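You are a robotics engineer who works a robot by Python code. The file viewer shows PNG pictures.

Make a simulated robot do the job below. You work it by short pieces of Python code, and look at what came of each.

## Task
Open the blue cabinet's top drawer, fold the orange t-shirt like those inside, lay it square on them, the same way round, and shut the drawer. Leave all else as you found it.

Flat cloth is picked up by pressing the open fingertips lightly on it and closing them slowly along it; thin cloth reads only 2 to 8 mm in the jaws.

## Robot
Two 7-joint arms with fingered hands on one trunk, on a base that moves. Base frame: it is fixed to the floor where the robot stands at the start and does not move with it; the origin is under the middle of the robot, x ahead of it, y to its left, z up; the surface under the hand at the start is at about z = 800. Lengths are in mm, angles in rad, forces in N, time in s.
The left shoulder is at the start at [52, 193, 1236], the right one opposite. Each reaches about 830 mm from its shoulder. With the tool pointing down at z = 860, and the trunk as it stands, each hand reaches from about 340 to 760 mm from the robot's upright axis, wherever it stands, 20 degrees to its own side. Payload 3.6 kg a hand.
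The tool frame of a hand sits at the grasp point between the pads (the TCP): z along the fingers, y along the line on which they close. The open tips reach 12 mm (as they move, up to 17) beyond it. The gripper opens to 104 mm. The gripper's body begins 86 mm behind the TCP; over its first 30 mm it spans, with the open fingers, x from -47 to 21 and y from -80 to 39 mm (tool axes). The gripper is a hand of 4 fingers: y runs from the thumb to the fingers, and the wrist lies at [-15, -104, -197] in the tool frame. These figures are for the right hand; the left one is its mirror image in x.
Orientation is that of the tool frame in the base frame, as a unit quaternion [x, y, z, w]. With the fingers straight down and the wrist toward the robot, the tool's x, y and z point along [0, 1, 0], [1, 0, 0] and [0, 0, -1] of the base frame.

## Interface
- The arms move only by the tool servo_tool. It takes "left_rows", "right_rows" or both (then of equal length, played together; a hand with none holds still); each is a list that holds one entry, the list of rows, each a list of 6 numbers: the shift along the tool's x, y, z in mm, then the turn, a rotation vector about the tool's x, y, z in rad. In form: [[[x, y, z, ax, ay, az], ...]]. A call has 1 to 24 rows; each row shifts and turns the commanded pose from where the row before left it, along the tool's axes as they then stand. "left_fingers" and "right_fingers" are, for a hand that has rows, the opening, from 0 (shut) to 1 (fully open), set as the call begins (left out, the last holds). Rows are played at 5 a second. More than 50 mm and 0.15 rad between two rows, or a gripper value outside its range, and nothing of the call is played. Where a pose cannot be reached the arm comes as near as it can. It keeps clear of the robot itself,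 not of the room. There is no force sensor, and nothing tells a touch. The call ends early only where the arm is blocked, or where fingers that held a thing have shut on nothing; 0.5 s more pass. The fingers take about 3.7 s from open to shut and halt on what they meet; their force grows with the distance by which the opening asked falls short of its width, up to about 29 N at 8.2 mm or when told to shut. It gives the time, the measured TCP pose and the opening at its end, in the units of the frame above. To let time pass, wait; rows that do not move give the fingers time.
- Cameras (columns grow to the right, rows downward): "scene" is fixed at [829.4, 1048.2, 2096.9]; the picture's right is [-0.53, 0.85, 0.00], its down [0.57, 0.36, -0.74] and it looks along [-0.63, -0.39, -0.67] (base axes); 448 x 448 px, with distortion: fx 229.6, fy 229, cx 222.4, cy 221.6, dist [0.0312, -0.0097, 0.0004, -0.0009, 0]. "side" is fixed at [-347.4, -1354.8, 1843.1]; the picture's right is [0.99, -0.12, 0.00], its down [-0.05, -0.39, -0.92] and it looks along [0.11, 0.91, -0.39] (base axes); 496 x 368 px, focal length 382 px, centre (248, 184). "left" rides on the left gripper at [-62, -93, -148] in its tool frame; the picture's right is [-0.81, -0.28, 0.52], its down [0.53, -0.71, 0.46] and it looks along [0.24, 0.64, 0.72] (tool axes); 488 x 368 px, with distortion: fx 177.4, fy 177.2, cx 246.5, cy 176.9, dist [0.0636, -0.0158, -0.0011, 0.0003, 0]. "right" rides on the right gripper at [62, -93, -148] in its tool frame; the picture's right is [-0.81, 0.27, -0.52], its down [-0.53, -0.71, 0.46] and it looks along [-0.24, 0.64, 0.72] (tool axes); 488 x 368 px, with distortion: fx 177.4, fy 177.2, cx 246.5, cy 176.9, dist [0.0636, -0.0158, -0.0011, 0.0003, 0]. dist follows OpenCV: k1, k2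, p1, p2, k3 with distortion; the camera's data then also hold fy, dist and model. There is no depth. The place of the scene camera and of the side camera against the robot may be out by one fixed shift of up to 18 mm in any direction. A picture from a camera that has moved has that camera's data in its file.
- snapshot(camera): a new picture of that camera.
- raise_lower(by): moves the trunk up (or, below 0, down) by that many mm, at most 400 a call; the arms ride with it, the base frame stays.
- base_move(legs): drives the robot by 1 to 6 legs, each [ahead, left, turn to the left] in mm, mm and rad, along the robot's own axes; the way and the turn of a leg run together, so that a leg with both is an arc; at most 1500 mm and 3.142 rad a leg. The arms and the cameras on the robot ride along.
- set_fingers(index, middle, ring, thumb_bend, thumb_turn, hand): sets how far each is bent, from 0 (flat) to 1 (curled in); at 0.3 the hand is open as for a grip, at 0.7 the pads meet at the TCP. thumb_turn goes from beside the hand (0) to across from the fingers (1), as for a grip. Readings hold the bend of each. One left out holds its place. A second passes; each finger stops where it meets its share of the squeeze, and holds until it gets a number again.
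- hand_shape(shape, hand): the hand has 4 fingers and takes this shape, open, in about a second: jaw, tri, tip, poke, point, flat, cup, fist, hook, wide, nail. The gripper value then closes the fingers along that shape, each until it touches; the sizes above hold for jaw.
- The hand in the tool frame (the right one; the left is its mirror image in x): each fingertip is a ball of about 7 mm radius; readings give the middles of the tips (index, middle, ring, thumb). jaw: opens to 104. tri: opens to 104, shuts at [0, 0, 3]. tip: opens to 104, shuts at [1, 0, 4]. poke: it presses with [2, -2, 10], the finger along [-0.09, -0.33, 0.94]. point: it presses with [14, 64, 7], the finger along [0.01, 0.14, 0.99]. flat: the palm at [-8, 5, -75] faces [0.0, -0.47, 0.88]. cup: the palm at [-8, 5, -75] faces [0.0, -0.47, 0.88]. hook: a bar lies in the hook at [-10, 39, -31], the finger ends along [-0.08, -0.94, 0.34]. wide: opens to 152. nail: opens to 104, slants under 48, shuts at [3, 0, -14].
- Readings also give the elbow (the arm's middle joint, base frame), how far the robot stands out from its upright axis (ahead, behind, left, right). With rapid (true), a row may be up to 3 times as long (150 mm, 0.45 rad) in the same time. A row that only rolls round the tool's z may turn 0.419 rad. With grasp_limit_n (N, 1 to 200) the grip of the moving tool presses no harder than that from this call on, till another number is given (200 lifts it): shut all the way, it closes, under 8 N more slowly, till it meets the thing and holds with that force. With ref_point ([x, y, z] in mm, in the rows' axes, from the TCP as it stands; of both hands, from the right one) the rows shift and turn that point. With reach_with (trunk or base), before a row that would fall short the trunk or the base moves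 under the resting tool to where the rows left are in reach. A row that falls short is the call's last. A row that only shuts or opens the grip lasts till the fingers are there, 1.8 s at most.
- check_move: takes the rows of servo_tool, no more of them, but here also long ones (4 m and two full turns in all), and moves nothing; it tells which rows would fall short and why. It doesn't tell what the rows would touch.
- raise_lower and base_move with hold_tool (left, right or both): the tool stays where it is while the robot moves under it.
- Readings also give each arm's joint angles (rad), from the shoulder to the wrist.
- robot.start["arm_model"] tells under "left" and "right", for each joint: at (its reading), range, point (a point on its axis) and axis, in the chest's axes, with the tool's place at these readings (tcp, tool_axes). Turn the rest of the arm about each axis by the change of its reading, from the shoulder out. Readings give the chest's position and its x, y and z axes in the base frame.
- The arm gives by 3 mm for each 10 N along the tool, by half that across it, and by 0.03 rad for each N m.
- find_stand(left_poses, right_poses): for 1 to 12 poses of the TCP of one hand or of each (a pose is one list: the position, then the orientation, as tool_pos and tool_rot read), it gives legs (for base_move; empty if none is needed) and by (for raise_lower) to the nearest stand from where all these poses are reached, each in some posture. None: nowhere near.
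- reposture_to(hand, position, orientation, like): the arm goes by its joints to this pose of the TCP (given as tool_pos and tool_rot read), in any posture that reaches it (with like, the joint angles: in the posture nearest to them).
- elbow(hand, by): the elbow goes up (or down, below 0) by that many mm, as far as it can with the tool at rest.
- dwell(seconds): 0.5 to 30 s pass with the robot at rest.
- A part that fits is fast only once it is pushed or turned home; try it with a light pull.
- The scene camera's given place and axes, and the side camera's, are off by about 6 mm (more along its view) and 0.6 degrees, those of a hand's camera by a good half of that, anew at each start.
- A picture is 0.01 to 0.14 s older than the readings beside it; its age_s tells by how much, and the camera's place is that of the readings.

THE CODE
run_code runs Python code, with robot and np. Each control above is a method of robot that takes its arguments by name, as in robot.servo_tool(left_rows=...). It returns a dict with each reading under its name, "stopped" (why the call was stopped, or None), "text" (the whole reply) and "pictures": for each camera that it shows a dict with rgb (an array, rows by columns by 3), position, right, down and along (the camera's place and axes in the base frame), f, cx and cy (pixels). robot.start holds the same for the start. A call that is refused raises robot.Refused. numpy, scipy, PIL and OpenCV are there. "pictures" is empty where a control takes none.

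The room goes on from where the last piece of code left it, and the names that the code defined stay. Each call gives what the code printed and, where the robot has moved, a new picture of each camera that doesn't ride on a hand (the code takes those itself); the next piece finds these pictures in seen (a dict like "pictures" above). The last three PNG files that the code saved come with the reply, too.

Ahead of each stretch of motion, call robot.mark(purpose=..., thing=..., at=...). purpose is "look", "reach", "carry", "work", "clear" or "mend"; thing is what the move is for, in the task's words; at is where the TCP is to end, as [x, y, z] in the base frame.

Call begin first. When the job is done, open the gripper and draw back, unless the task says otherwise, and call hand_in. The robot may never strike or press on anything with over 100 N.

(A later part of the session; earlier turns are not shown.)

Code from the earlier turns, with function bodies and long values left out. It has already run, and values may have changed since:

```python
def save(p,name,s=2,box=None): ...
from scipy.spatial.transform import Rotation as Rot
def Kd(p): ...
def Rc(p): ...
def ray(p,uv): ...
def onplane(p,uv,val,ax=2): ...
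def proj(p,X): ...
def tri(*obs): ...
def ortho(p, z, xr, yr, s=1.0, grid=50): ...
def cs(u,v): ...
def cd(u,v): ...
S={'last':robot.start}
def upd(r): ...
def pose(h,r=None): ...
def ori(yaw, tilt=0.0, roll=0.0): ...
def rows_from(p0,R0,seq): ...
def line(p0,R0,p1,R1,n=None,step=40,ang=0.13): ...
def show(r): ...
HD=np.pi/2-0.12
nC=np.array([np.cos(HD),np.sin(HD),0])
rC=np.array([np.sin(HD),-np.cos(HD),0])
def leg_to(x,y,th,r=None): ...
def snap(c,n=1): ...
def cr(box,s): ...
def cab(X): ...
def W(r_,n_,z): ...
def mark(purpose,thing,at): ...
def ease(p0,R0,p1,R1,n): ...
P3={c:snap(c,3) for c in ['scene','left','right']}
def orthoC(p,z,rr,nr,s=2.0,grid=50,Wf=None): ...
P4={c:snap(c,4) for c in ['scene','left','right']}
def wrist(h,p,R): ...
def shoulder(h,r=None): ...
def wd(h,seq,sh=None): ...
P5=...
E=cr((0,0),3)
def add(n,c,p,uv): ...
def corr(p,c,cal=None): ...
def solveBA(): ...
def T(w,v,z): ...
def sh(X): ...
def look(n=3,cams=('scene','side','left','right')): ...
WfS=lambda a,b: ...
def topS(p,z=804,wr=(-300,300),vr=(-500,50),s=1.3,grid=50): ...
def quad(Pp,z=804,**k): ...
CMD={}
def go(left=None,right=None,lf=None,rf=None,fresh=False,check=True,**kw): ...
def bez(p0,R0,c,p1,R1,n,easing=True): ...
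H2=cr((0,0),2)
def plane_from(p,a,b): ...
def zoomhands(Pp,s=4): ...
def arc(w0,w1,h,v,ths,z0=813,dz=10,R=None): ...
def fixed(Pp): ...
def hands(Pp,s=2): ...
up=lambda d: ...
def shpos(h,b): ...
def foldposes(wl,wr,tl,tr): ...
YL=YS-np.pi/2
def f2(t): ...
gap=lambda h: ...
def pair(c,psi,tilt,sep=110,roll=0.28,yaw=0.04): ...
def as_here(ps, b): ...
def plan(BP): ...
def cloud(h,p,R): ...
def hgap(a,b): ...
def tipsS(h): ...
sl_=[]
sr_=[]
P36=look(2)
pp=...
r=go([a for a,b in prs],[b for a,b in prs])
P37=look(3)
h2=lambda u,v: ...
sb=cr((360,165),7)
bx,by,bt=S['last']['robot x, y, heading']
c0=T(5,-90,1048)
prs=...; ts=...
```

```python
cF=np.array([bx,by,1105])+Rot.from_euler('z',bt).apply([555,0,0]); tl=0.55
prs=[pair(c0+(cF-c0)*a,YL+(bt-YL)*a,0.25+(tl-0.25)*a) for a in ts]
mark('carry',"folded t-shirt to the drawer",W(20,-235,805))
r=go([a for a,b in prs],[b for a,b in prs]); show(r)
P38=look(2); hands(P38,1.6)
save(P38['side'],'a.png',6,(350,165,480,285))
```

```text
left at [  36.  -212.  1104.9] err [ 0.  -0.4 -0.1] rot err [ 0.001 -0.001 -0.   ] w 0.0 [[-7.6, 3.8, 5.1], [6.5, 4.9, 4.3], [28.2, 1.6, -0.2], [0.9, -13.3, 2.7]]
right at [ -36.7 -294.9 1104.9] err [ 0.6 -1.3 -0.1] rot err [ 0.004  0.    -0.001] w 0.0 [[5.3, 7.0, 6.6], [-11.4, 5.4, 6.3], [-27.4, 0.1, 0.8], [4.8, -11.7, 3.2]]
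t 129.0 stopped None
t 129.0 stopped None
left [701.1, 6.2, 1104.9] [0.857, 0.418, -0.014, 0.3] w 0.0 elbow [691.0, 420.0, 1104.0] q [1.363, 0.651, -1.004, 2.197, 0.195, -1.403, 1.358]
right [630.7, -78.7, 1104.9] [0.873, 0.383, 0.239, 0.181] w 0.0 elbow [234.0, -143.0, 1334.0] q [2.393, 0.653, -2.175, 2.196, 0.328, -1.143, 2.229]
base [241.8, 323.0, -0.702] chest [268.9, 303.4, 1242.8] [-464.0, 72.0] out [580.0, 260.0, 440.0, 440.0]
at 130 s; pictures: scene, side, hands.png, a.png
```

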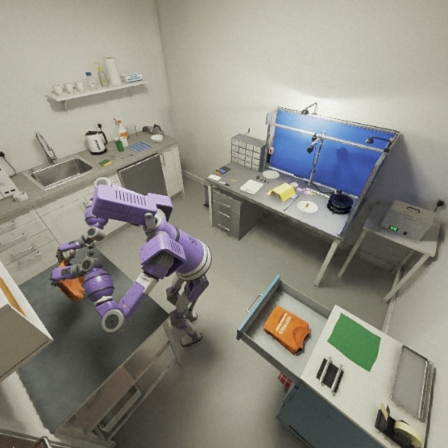

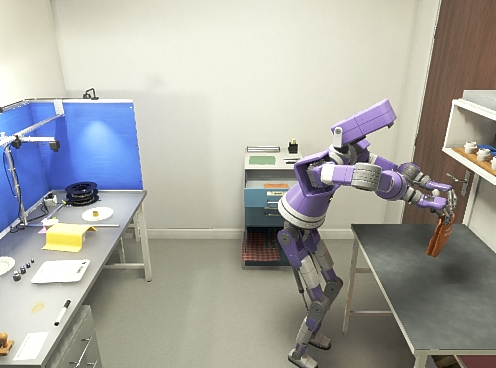

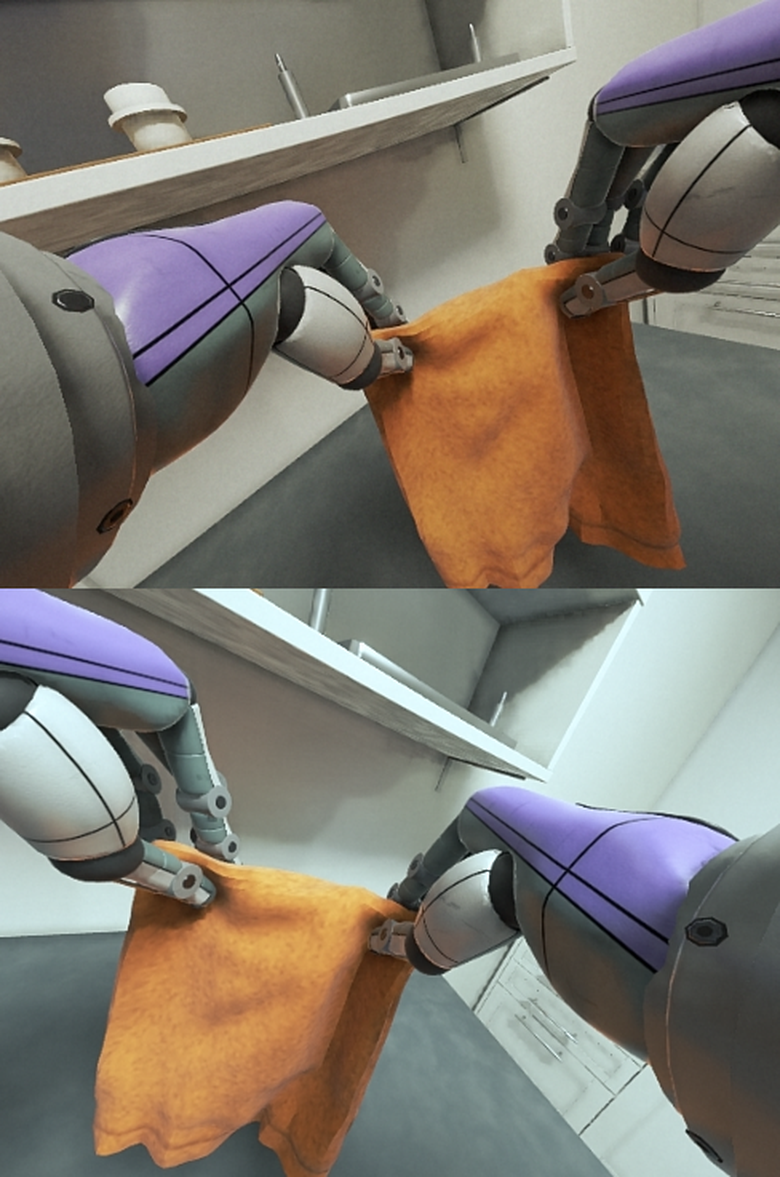

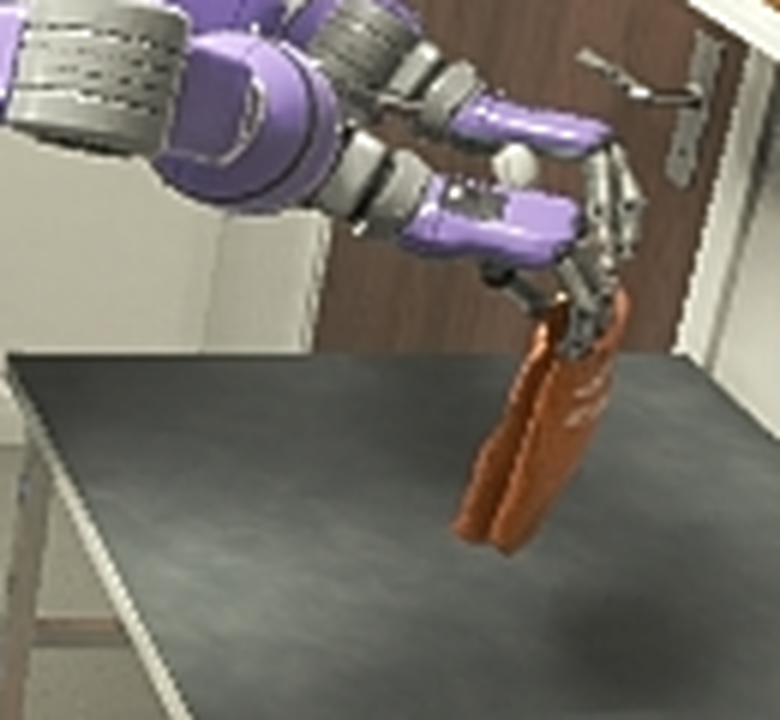

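```python
BD=(*[float(v) for v in W(20,-705,0)[:2]],HD)
l=leg_to(*BD); print(l)
r=upd(robot.base_move(legs=[l])); show(r); CMD.clear()
print(cab(r['left_tool_pos']),cab(r['right_tool_pos']),r['left_fingertips'],r['right_fingertips'])
P39=look(3); hands(P39)
save(P39['scene'],'a.png',7,(220,230,370,400))
```

```text
[-86.83125217137632, 280.03735203434866, 2.1527963267948964]
t 133.1 stopped stopped in leg 1: the robot was blocked (the scanner: something stands in the base's way); the commanded pose is now the measured one
left [725.2, 48.0, 1104.5] [0.843, 0.446, -0.004, 0.3] w 0.0 elbow [687.0, 460.0, 1104.0] q [1.363, 0.653, -1.004, 2.197, 0.197, -1.401, 1.356]
right [660.4, -41.5, 1104.4] [0.86, 0.413, 0.246, 0.173] w 0.0 elbow [270.0, -133.0, 1334.0] q [2.391, 0.653, -2.175, 2.197, 0.326, -1.145, 2.229]
base [246.3, 337.9, -0.636] chest [273.6, 314.5, 1242.8] [-463.0, 73.0] out [580.0, 260.0, 440.0, 440.0]
[  704.  -1088.   1104.5] [  650.4 -1184.7  1104.4] [[-7.6, 3.8, 5.1], [6.5, 4.9, 4.3], [28.2, 1.6, -0.2], [0.9, -13.3, 2.7]] [[5.3, 7.0, 6.6], [-10.6, 3.5, 6.4], [-27.4, 0.1, 0.8], [4.8, -11.7, 3.2]]
at 133 s; pictures: scene, side, hands.png, a.png
```

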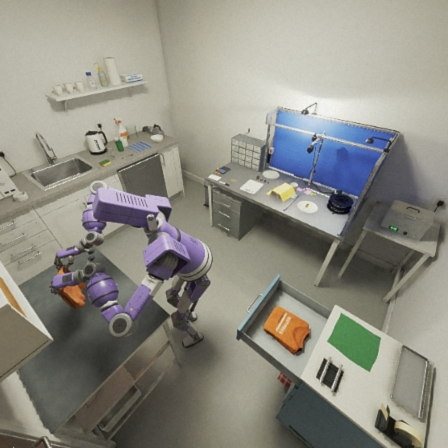

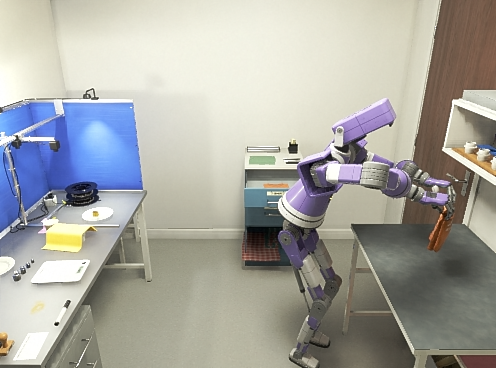

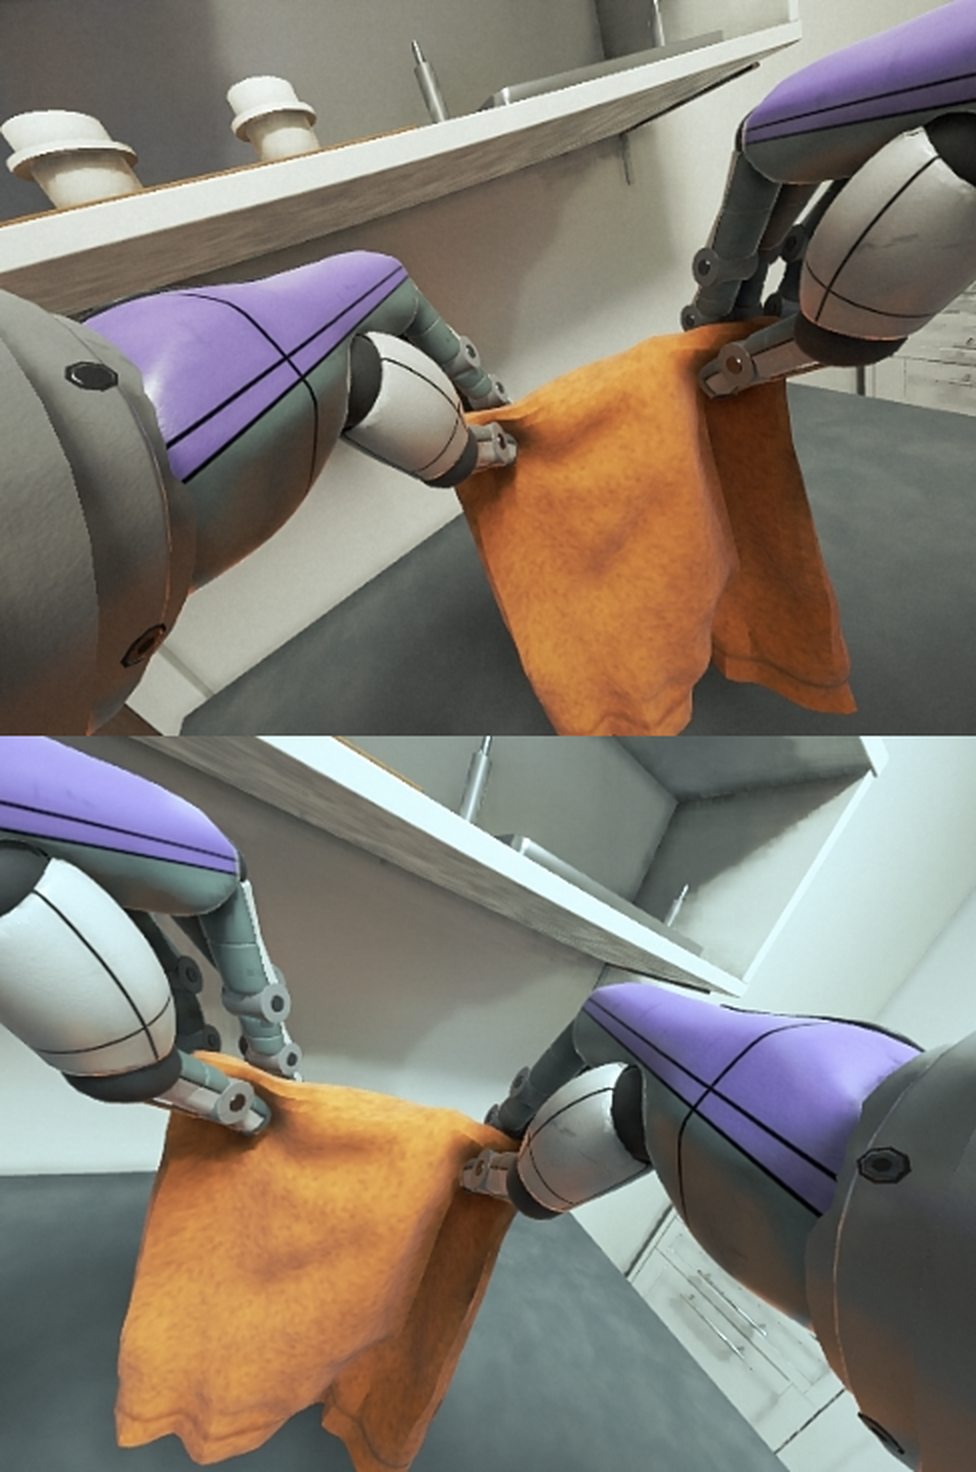

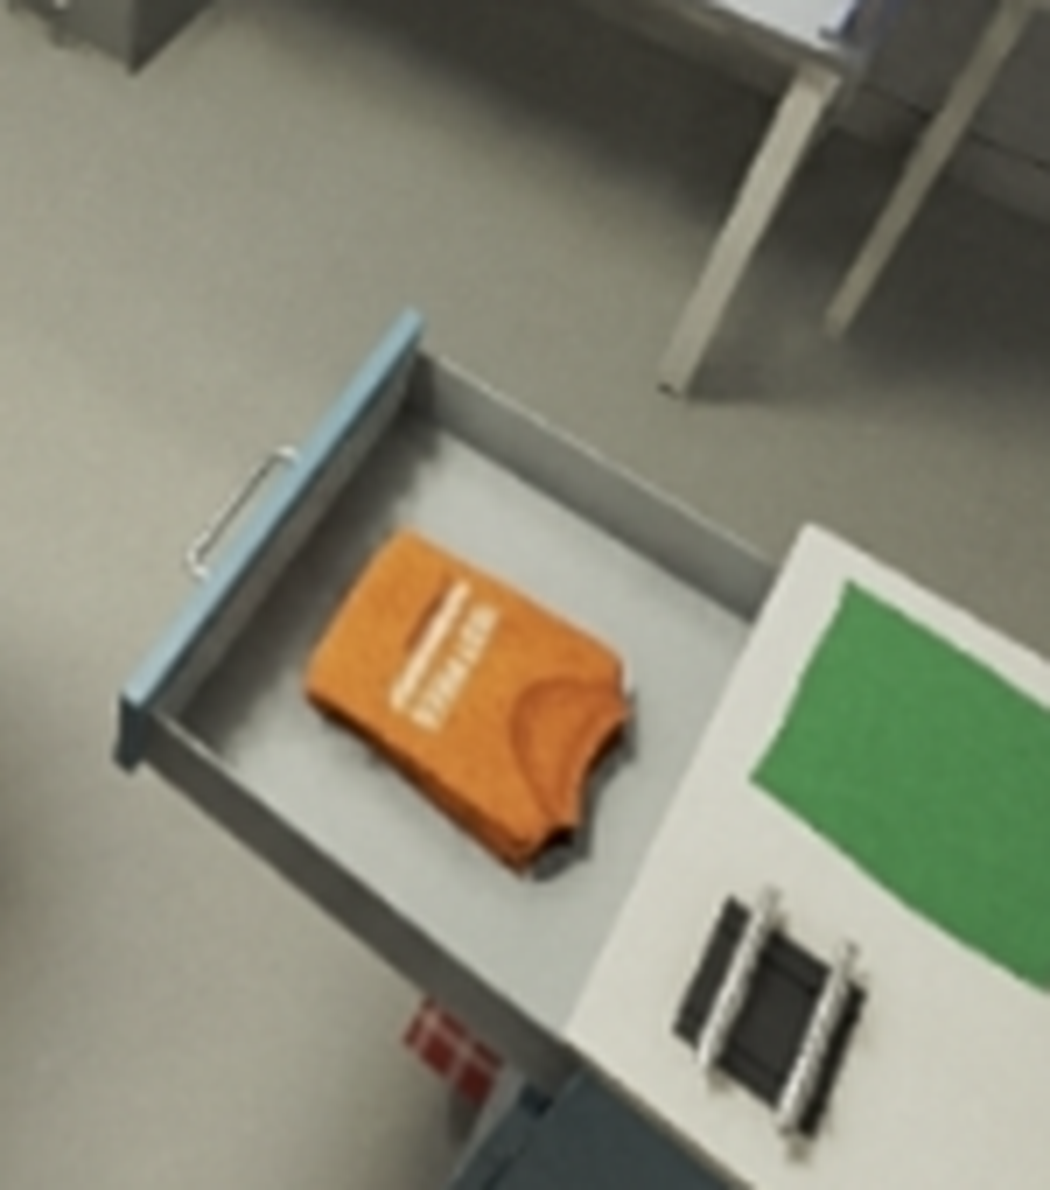

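```python
l1=leg_to(105,350,-0.5)
l2=leg_to(*BD,r={'robot x, y, heading':[105,350,-0.5]}); print(l1,l2)
r=upd(robot.base_move(legs=[l1,l2])); show(r); CMD.clear()
print(cab(r['left_tool_pos']),cab(r['right_tool_pos']),r['left_fingertips'],r['right_fingertips'])
P39=look(3); hands(P39)
save(P39['scene'],'a.png',7,(220,230,370,400))
```

```text
[-125.71889548940315, -65.86264082470873, 0.136] [72.70950201016777, 174.81303745377826, 1.9507963267948965]
t 139.2 stopped None
left [99.3, 1064.8, 1104.5] [0.033, 0.953, 0.259, 0.153] w 0.0 elbow [-238.0, 824.0, 1104.0] q [1.363, 0.653, -1.004, 2.197, 0.195, -1.401, 1.358]
right [208.9, 1053.8, 1104.5] [0.07, 0.951, 0.273, -0.127] w 0.0 elbow [485.0, 763.0, 1334.0] q [2.391, 0.651, -2.175, 2.197, 0.325, -1.147, 2.231]
base [92.0, 506.5, 1.465] chest [96.5, 540.2, 1242.8] [-463.0, 73.0] out [580.0, 260.0, 440.0, 440.0]
[ -39.1 -153.5 1104.5] [  71.  -151.3 1104.5] [[-6.9, 3.3, 3.8], [5.1, 6.3, 5.5], [28.2, 1.6, -0.2], [5.7, -12.3, 2.7]] [[6.5, 5.9, 5.2], [-11.4, -2.1, 2.3], [-27.4, 0.1, 0.8], [11.8, -10.9, 2.6]]
at 140 s; pictures: scene, side, hands.png, a.png
```

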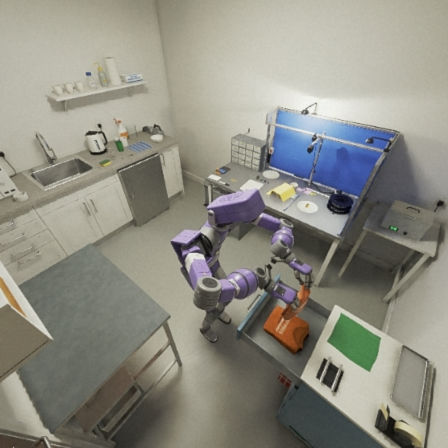

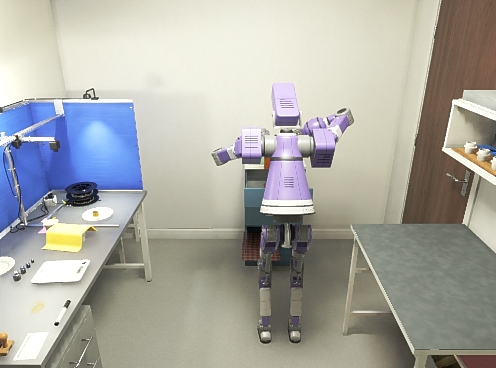

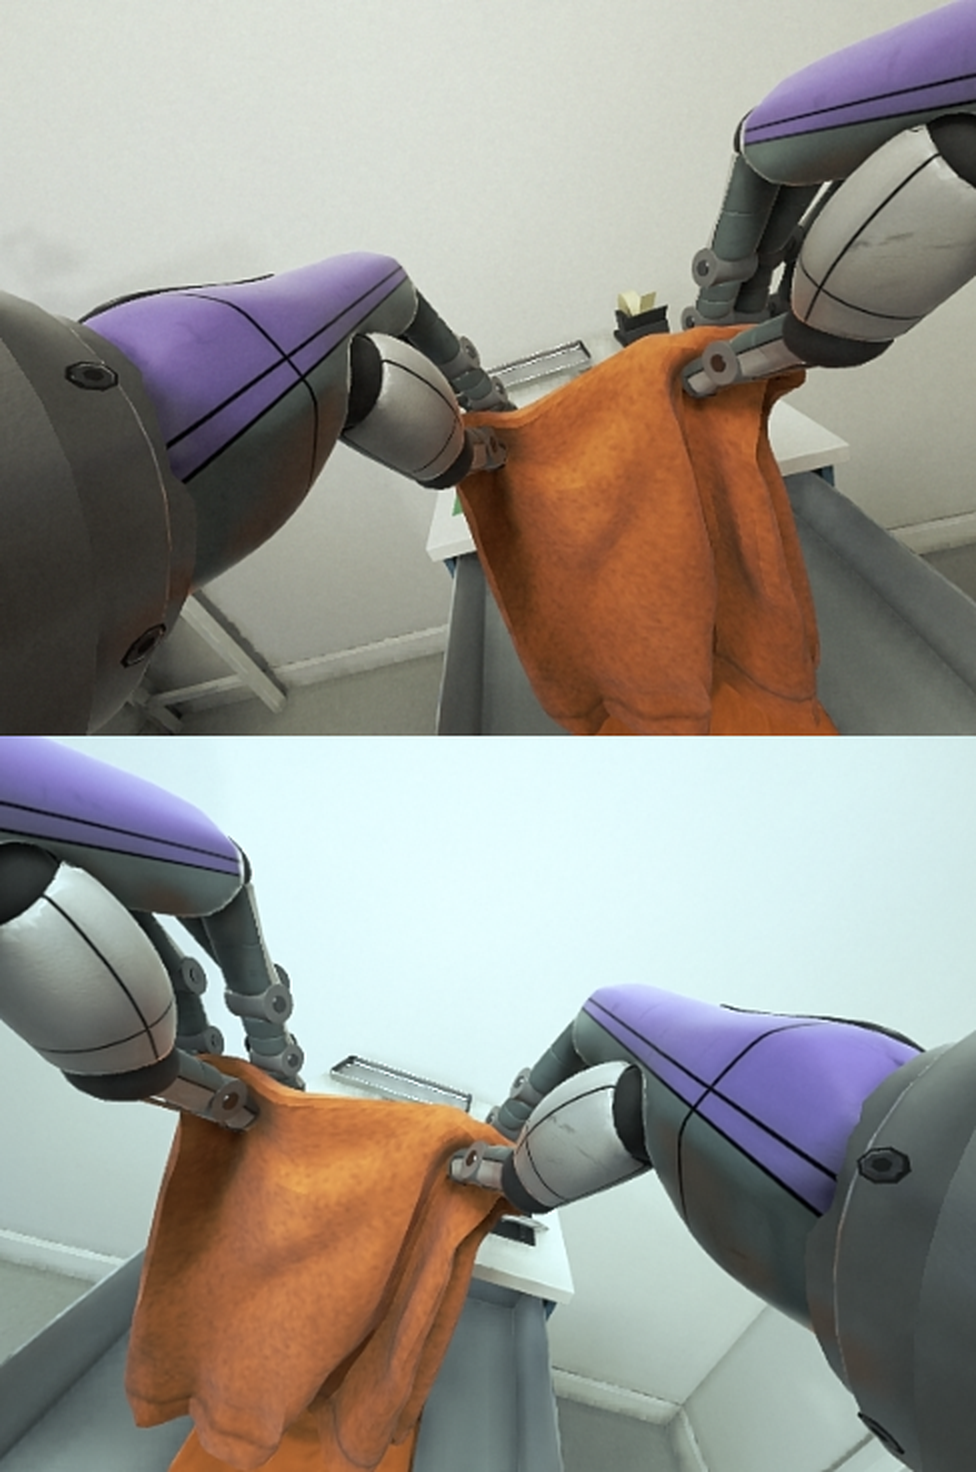

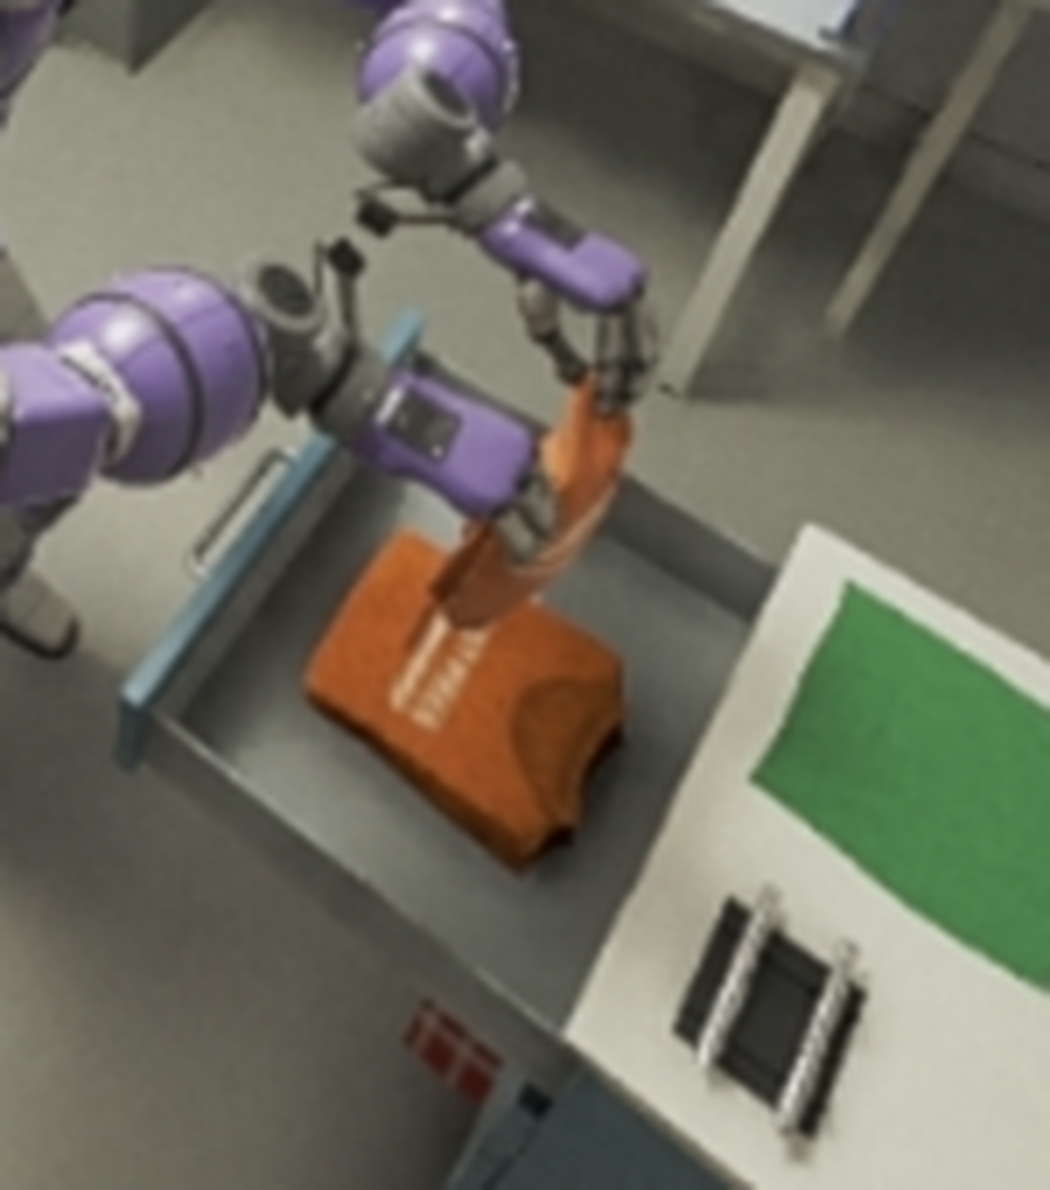

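```python
save(np.concatenate([P39['left']['rgb'][180:368,220:440],P39['right']['rgb'][180:368,40:260]],1),'a.png',4)
P5c={c:corr(P5[c],c) for c in ('scene','right')}; P3c=corr(P3['left'],'left'); P4c=corr(P4['left'],'left')
Sx=cr((220,230),7); Pn=corr(P38['scene'],'scene')
for n,e,s in [('FL',(335,603),(402,530)),('FR',(630,748),(303,690)),('tipL',(578,410),(630,712)),('tipR',(685,477),(573,825)),('barL',(445,527),(464,585)),('barR',(643,629),(394,703))]:
    X,er=tri((P5c['right'],E(*e)),(Pn,Sx(*s))); print(n,cab(X),er,cab(onplane(P5c['right'],E(*e),775)))
c3=cr((390,0),10)
p3=dict(P3c); p3['position']=P3c['position']-nC*110
for n,e,s in [('tipL',(578,410),(277,398)),('shL',(520,394),(180,550))]:
    X,er=tri((P5c['right'],E(*e)),(p3,c3(*s))); print(n,cab(X),er)
```

```text
FL [ -60.1 -255.1  756.4] [4.8, 4.8] [ -59.6 -258.4  775. ]
FR [ 114.7 -253.2  752.7] [2.0, 2.0] [ 107.2 -259.1  775. ]
tipL [-33.3 -39.5 759.6] [2.7, 2.7] [-33.2 -52.8 775. ]
tipR [ 70.4 -37.9 758.8] [6.5, 6.5] [ 63.3 -48.7 775. ]
barL [ -45.6 -190.   762.1] [4.4, 4.4] [ -46.7 -194.2  775. ]
barR [  86.5 -189.2  772.3] [1.8, 1.8] [  84.8 -189.3  775. ]
tipL [-34.5 -44.7 767.6] [0.5, 0.5]
shL [-70.7 -69.8 773.2] [0.5, 0.5]
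at 140 s; pictures: a.png
```

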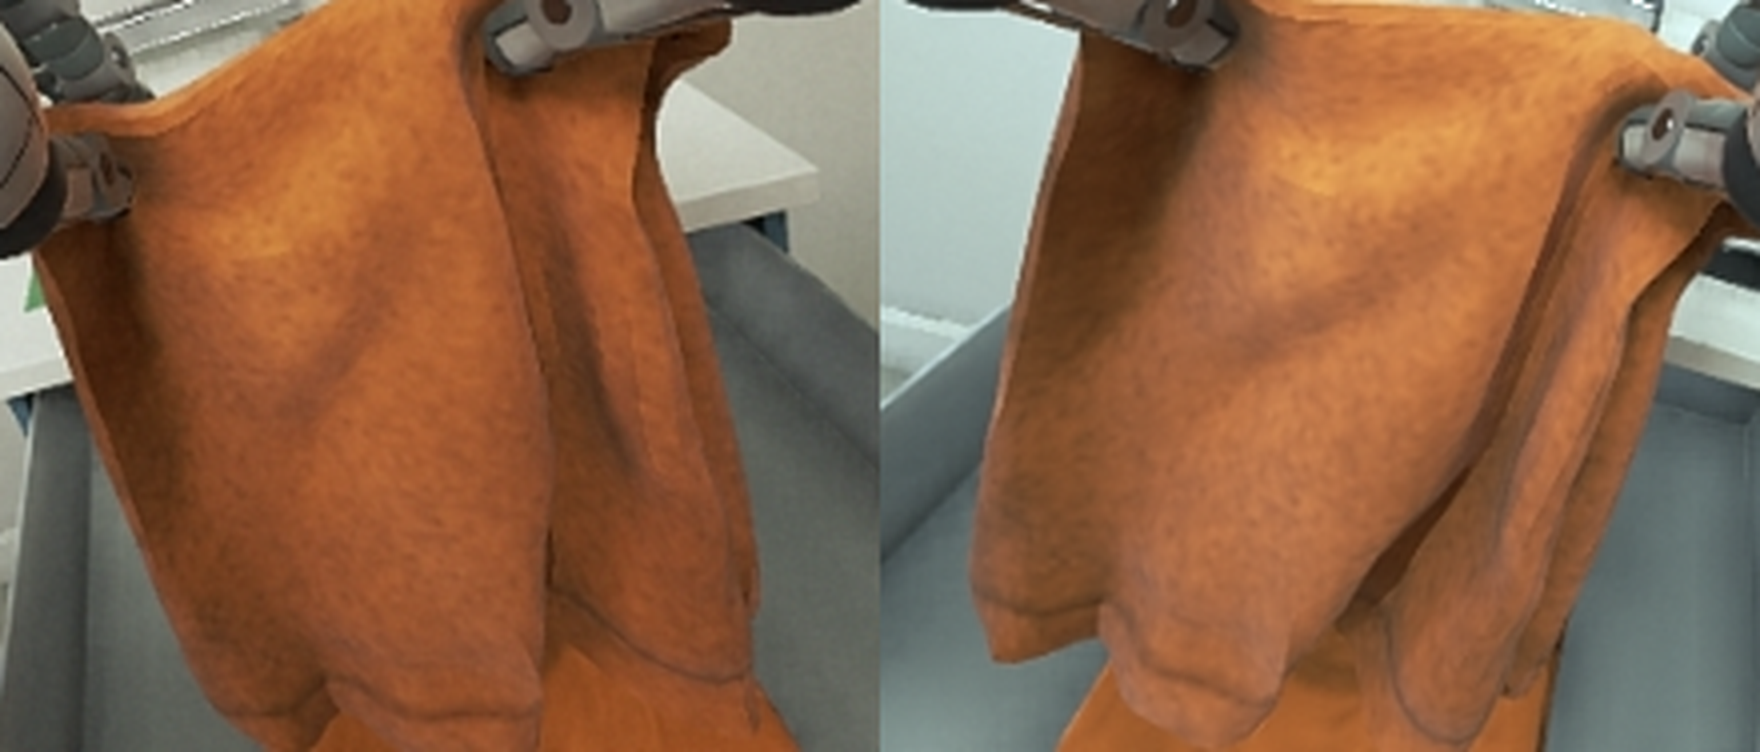

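```python
a=cr((220,180),4); b=lambda u,v:cr((40,180),4)(u-880,v)
for n,u,v in [('hemR seam',(748,678),(1505,690)),('hemL seam',(215,705),(975,590)),('mid',(325,680),(1100,605))]:
    X,e=tri((P39['left'],a(*u)),(P39['right'],b(*v))); print(n,cab(X),e)
for n_ in (-150,-175): print(cab(onplane(P39['scene'],Sx(462,625),905)),cab(onplane(P39['scene'],Sx(435,590),925)))
PS=HD+0.04
def DW(n,z): return W(25.5-0.042*(n+258),n,z)
pl,Rl=pose('left'); pr,Rr_=pose('right'); c0=(pl+pr)/2; psi0=S['last']['robot x, y, heading'][2]
c1=DW(-35,990)
n=8; ts=np.arange(1,n+1)/n; ts=0.4*ts+0.6*(3*ts**2-2*ts**3)
cm=DW(-45,1095)
prs=[pair((1-t)**2*c0+2*t*(1-t)*cm+t*t*c1,psi0+(PS-psi0)*t,0.55+0.17*t,sep=110+6*t) for t in ts]
lay=[(-45,968,0.72),(-62,950,0.7),(-85,931,0.66),(-112,910,0.6),(-140,888,0.53),(-167,866,0.45),(-191,845,0.36),(-211,826,0.27),(-226,810,0.2),(-234,800,0.15)]
prs2=[pair(DW(n_,z),PS,t,sep=116) for n_,z,t in lay]
al=prs+prs2
print(robot.check_move(left_rows=[rows_from(pl,Rl,[a for a,b in al])],right_rows=[rows_from(pr,Rr_,[b for a,b in al])])['text'].split('left fingertips')[0])
for (a,b),(n_,z,t) in zip(prs2,lay):
    q=np.array([cab(x) for x in cloud('right',*b)]); m=q[q[:,1]<-322]; print(n_,z,t,'lowest over/behind the front wall',m[:,2].min() if len(m) else None)
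```

```text
hemR seam [  68.5 -185.4  925.3] [6.4, 6.4]
hemL seam [ -69.7 -181.   928. ] [0.3, 0.3]
mid [ -34.6 -188.6  947.1] [0.3, 0.3]
[  59.3 -171.   905. ] [  58.7 -197.4  925. ]
[  59.3 -171.   905. ] [  58.7 -197.4  925. ]
every row is in reach

-45 968 0.72 lowest over/behind the front wall None
-62 950 0.7 lowest over/behind the front wall None
-85 931 0.66 lowest over/behind the front wall None
-112 910 0.6 lowest over/behind the front wall None
-140 888 0.53 lowest over/behind the front wall 1009.1
-167 866 0.45 lowest over/behind the front wall 976.4
-191 845 0.36 lowest over/behind the front wall 963.8
-211 826 0.27 lowest over/behind the front wall 956.4
-226 810 0.2 lowest over/behind the front wall 948.8
-234 800 0.15 lowest over/behind the front wall 876.8
at 140 s; pictures: scene, side
```

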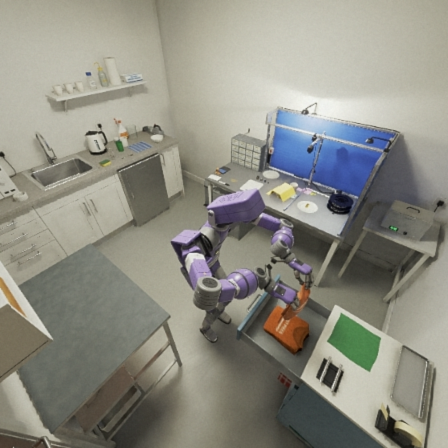

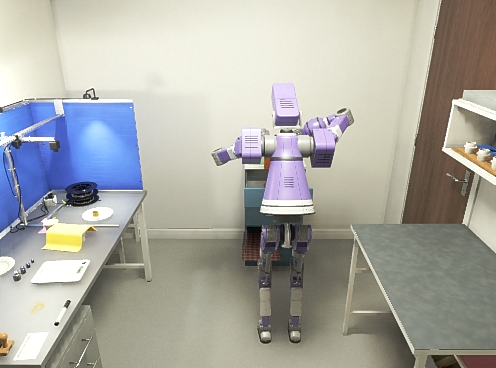

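```python
Pp=look(1,['scene','side','left','right'])
print(Pp.keys())
save(Pp['scene'],'a.png',7,(220,230,370,400))
try:
    zoomhands(Pp)
except Exception as e: print('err',e)
for h in ['left','right']:
    p,R=pose(h); print(h,cab(p))
print([ (np.round(cab(a[0])),np.round(cab(b[0]))) for a,b in prs])
print([ (np.round(cab(a[0])),np.round(cab(b[0]))) for a,b in prs2])
import inspect
```

```text
dict_keys(['scene', 'side', 'left', 'right'])
left [ -39.1 -153.5 1104.5]
right [  71.  -151.3 1104.5]
[(array([ -39., -138., 1102.]), array([  71., -136., 1102.])), (array([ -39., -116., 1097.]), array([  72., -113., 1097.])), (array([ -40.,  -92., 1087.]), array([  72.,  -89., 1087.])), (array([ -40.,  -71., 1071.]), array([  73.,  -68., 1071.])), (array([ -41.,  -55., 1050.]), array([  73.,  -51., 1050.])), (array([ -41.,  -44., 1027.]), array([  74.,  -40., 1027.])), (array([ -42.,  -39., 1005.]), array([  74.,  -35., 1005.])), (array([-42., -37., 990.]), array([ 74., -33., 990.]))]
[(array([-41., -47., 968.]), array([ 74., -43., 968.])), (array([-41., -64., 950.]), array([ 75., -60., 950.])), (array([-40., -87., 931.]), array([ 76., -83., 931.])), (array([ -39., -114.,  910.]), array([  77., -110.,  910.])), (array([ -37., -142.,  888.]), array([  78., -138.,  888.])), (array([ -36., -169.,  866.]), array([  80., -165.,  866.])), (array([ -35., -193.,  845.]), array([  81., -189.,  845.])), (array([ -34., -213.,  826.]), array([  82., -209.,  826.])), (array([ -34., -228.,  810.]), array([  82., -224.,  810.])), (array([ -34., -236.,  800.]), array([  82., -232.,  800.]))]
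at 140 s; pictures: a.png, zoom.png
```

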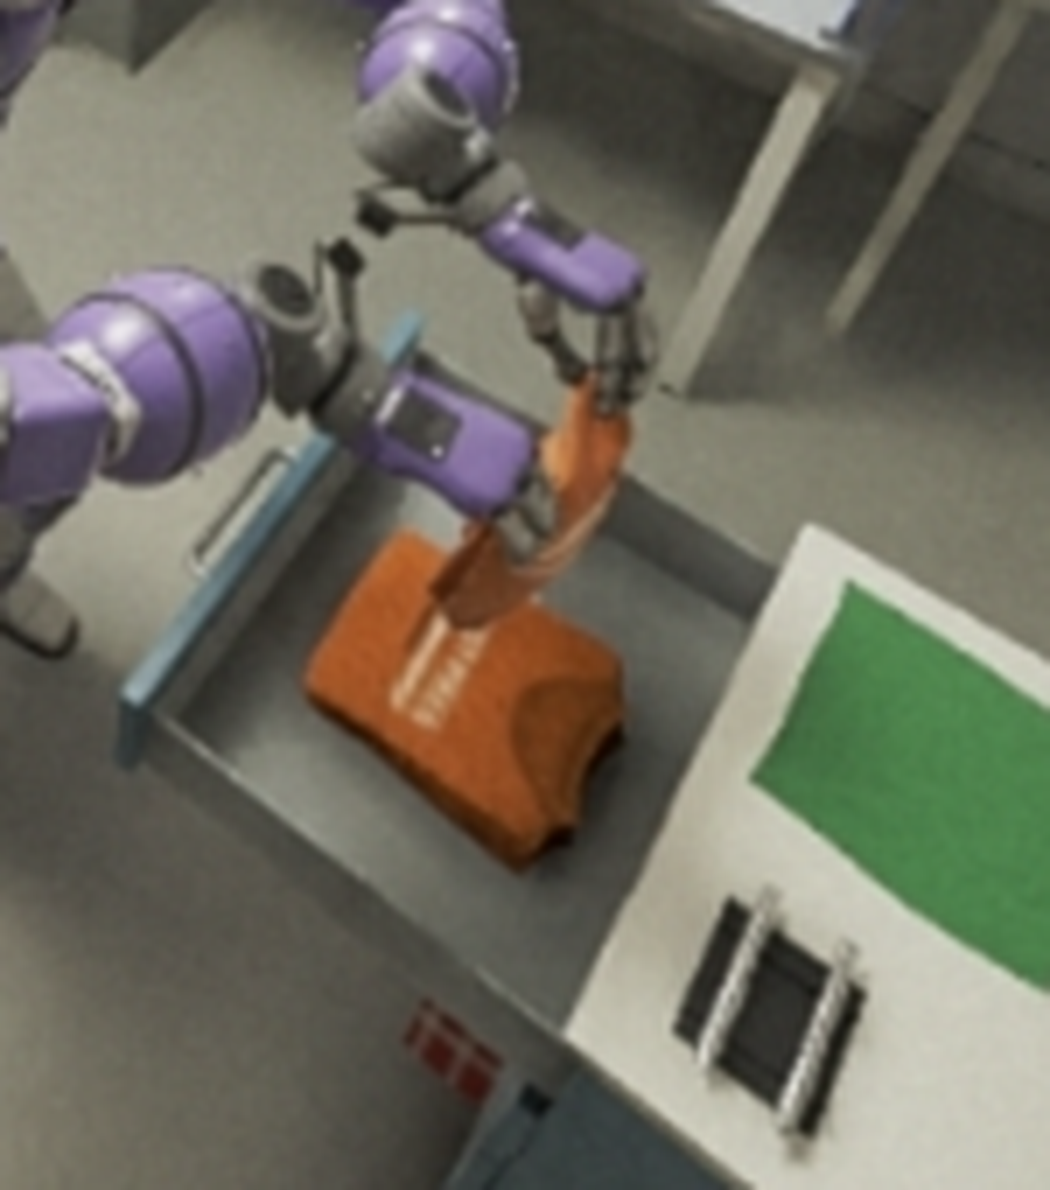

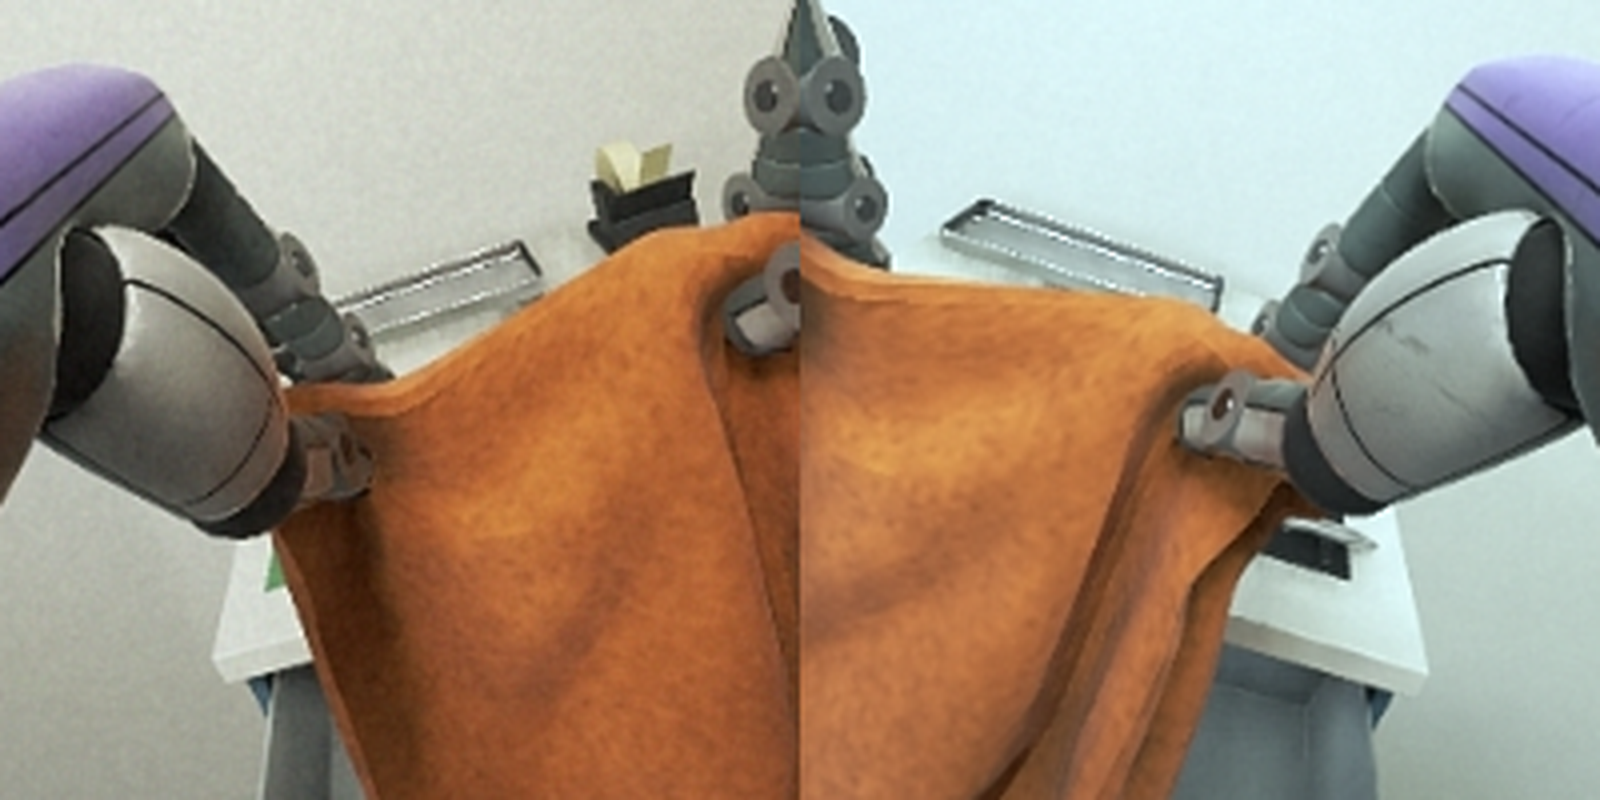

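```python
N=len(prs)
L=[(a[0]+rC*8*(i+1)/N,a[1]) for i,(a,b) in enumerate(prs)]
Rr=[(b[0]+rC*8*(i+1)/N,b[1]) for i,(a,b) in enumerate(prs)]
mark('carry','orange t-shirt onto the stack in the top drawer',Rr[-1][0])
r=go(L,Rr)
Pp=look(1,['scene','side','left','right'])
save(Pp['scene'],'a.png',7,(220,230,370,400))
hands(Pp)
```

```text
left at [-513.9  976.3  989.4] err [ 0.5 -0.5 -0.6] rot err [-0.001 -0.002  0.   ] w 0.0 [[-6.9, 3.3, 3.8], [5.1, 6.3, 5.5], [28.2, 1.6, -0.2], [6.0, -11.3, 3.2]]
right at [-401.2  964.1  988.9] err [-2.1 -0.3 -1.1] rot err [-0.005  0.     0.002] w 0.0 [[6.5, 5.9, 5.2], [-11.4, -2.1, 2.3], [-27.4, 0.1, 0.8], [12.7, -10.4, 3.3]]
t 142.0 stopped None
at 144 s; pictures: scene, side, a.png, hands.png
```

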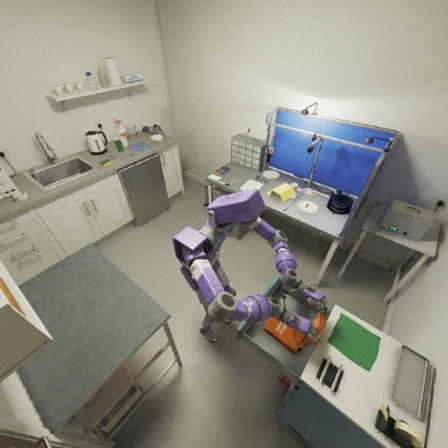

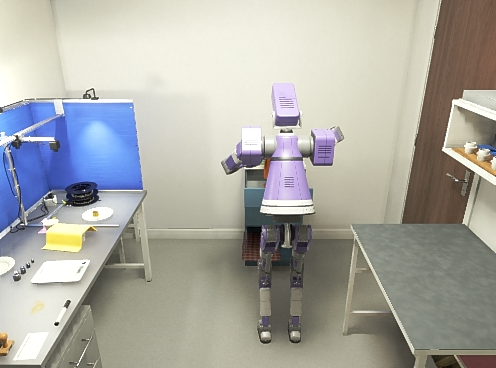

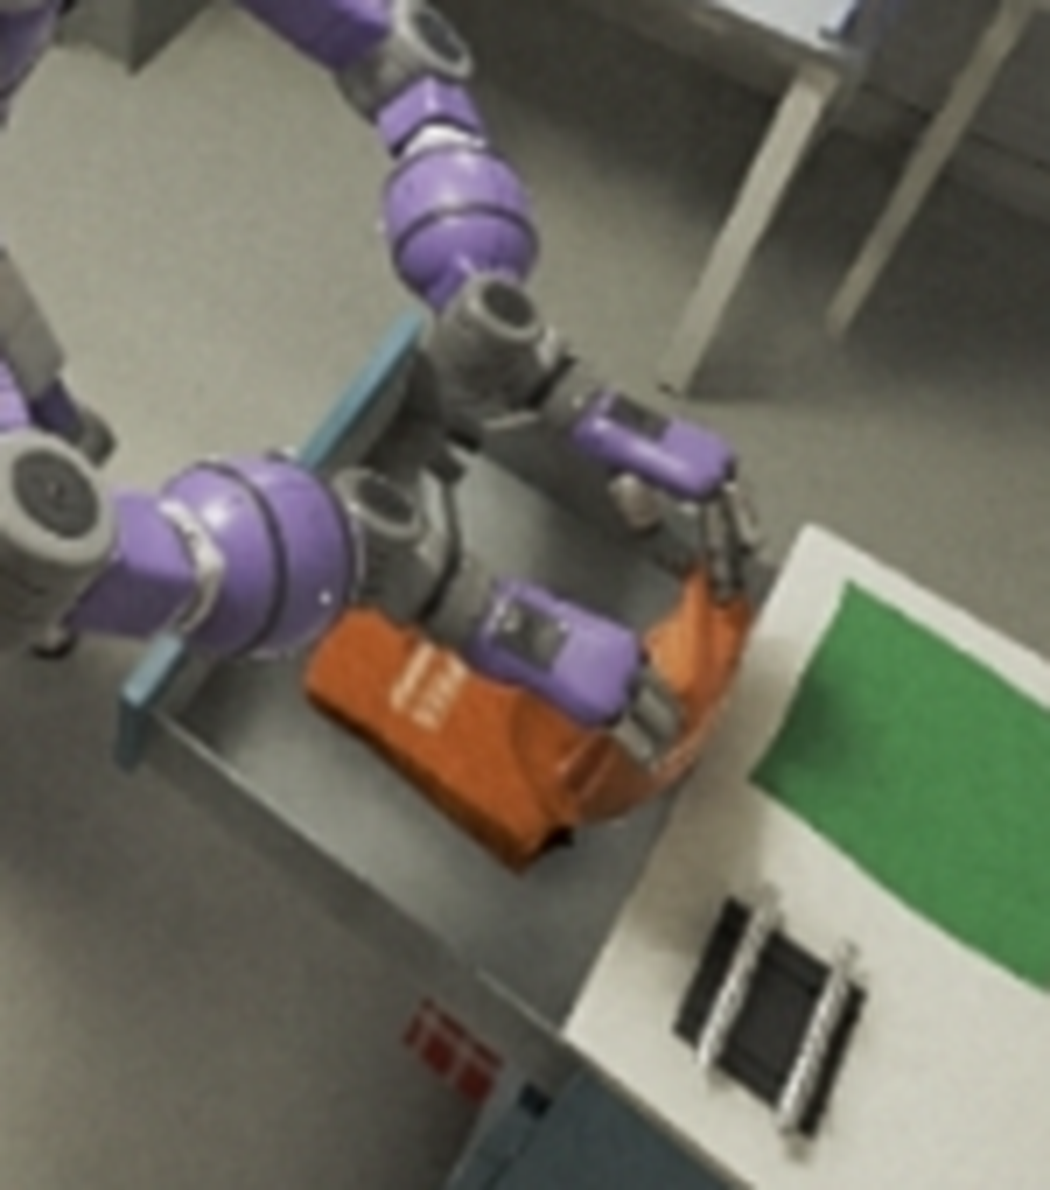

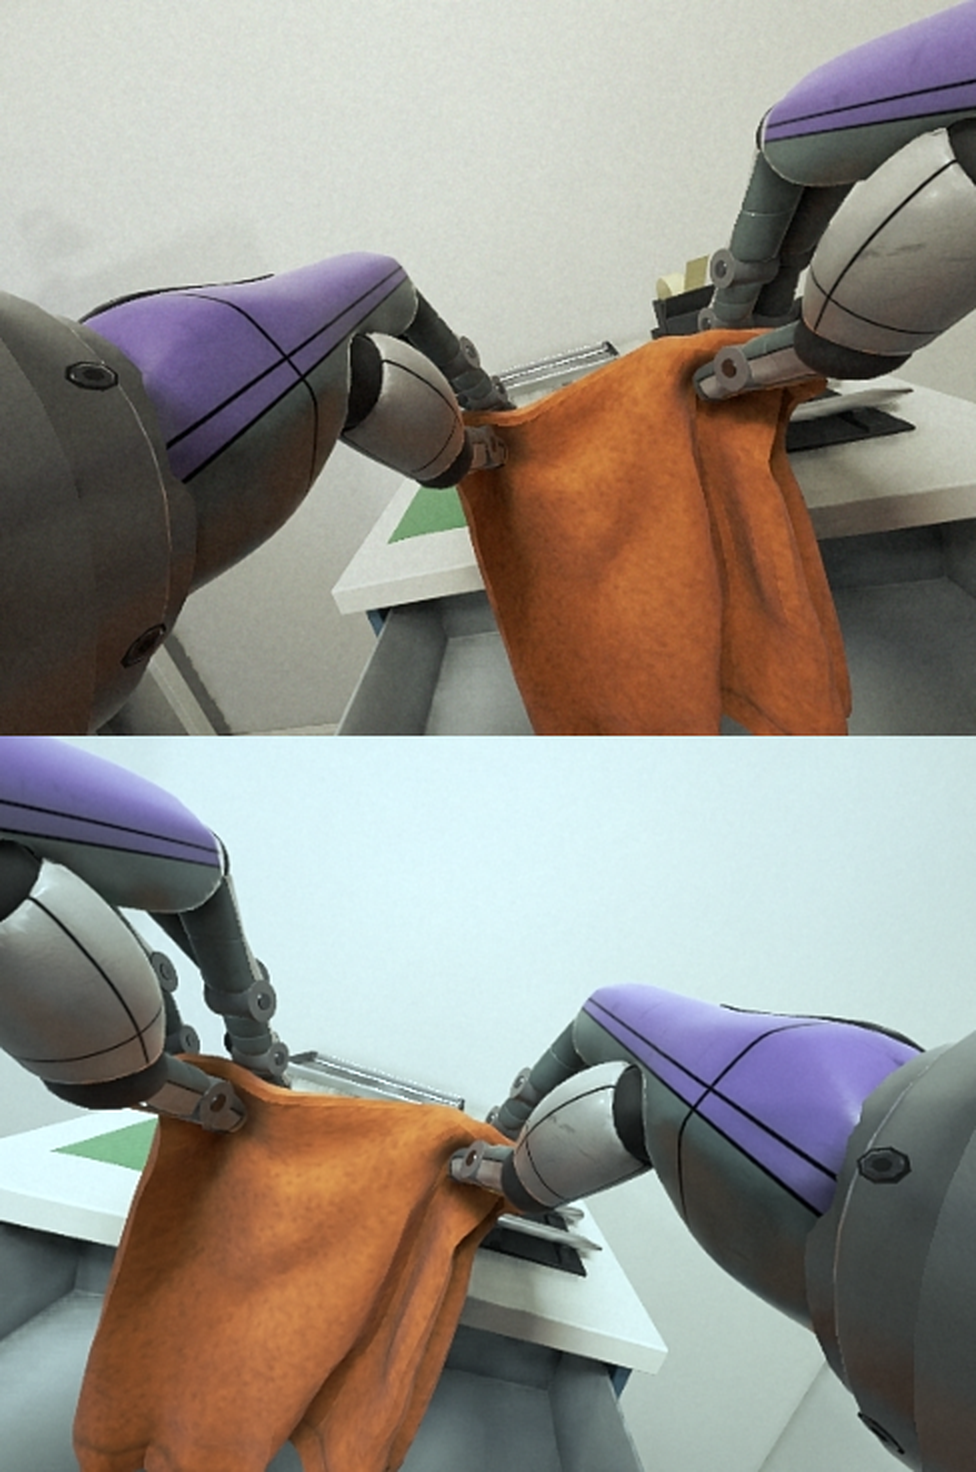

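```python
Pp=look(3,['scene','left','right'])
a=Pp['left']['rgb'][250:368,230:450]; b=Pp['right']['rgb'][250:368,20:240]
save(np.concatenate([a,b],0),'z.png',5)
save(Pp['scene'],'a.png',14,(260,300,340,365))
```

```text
at 144 s; pictures: z.png, a.png
```

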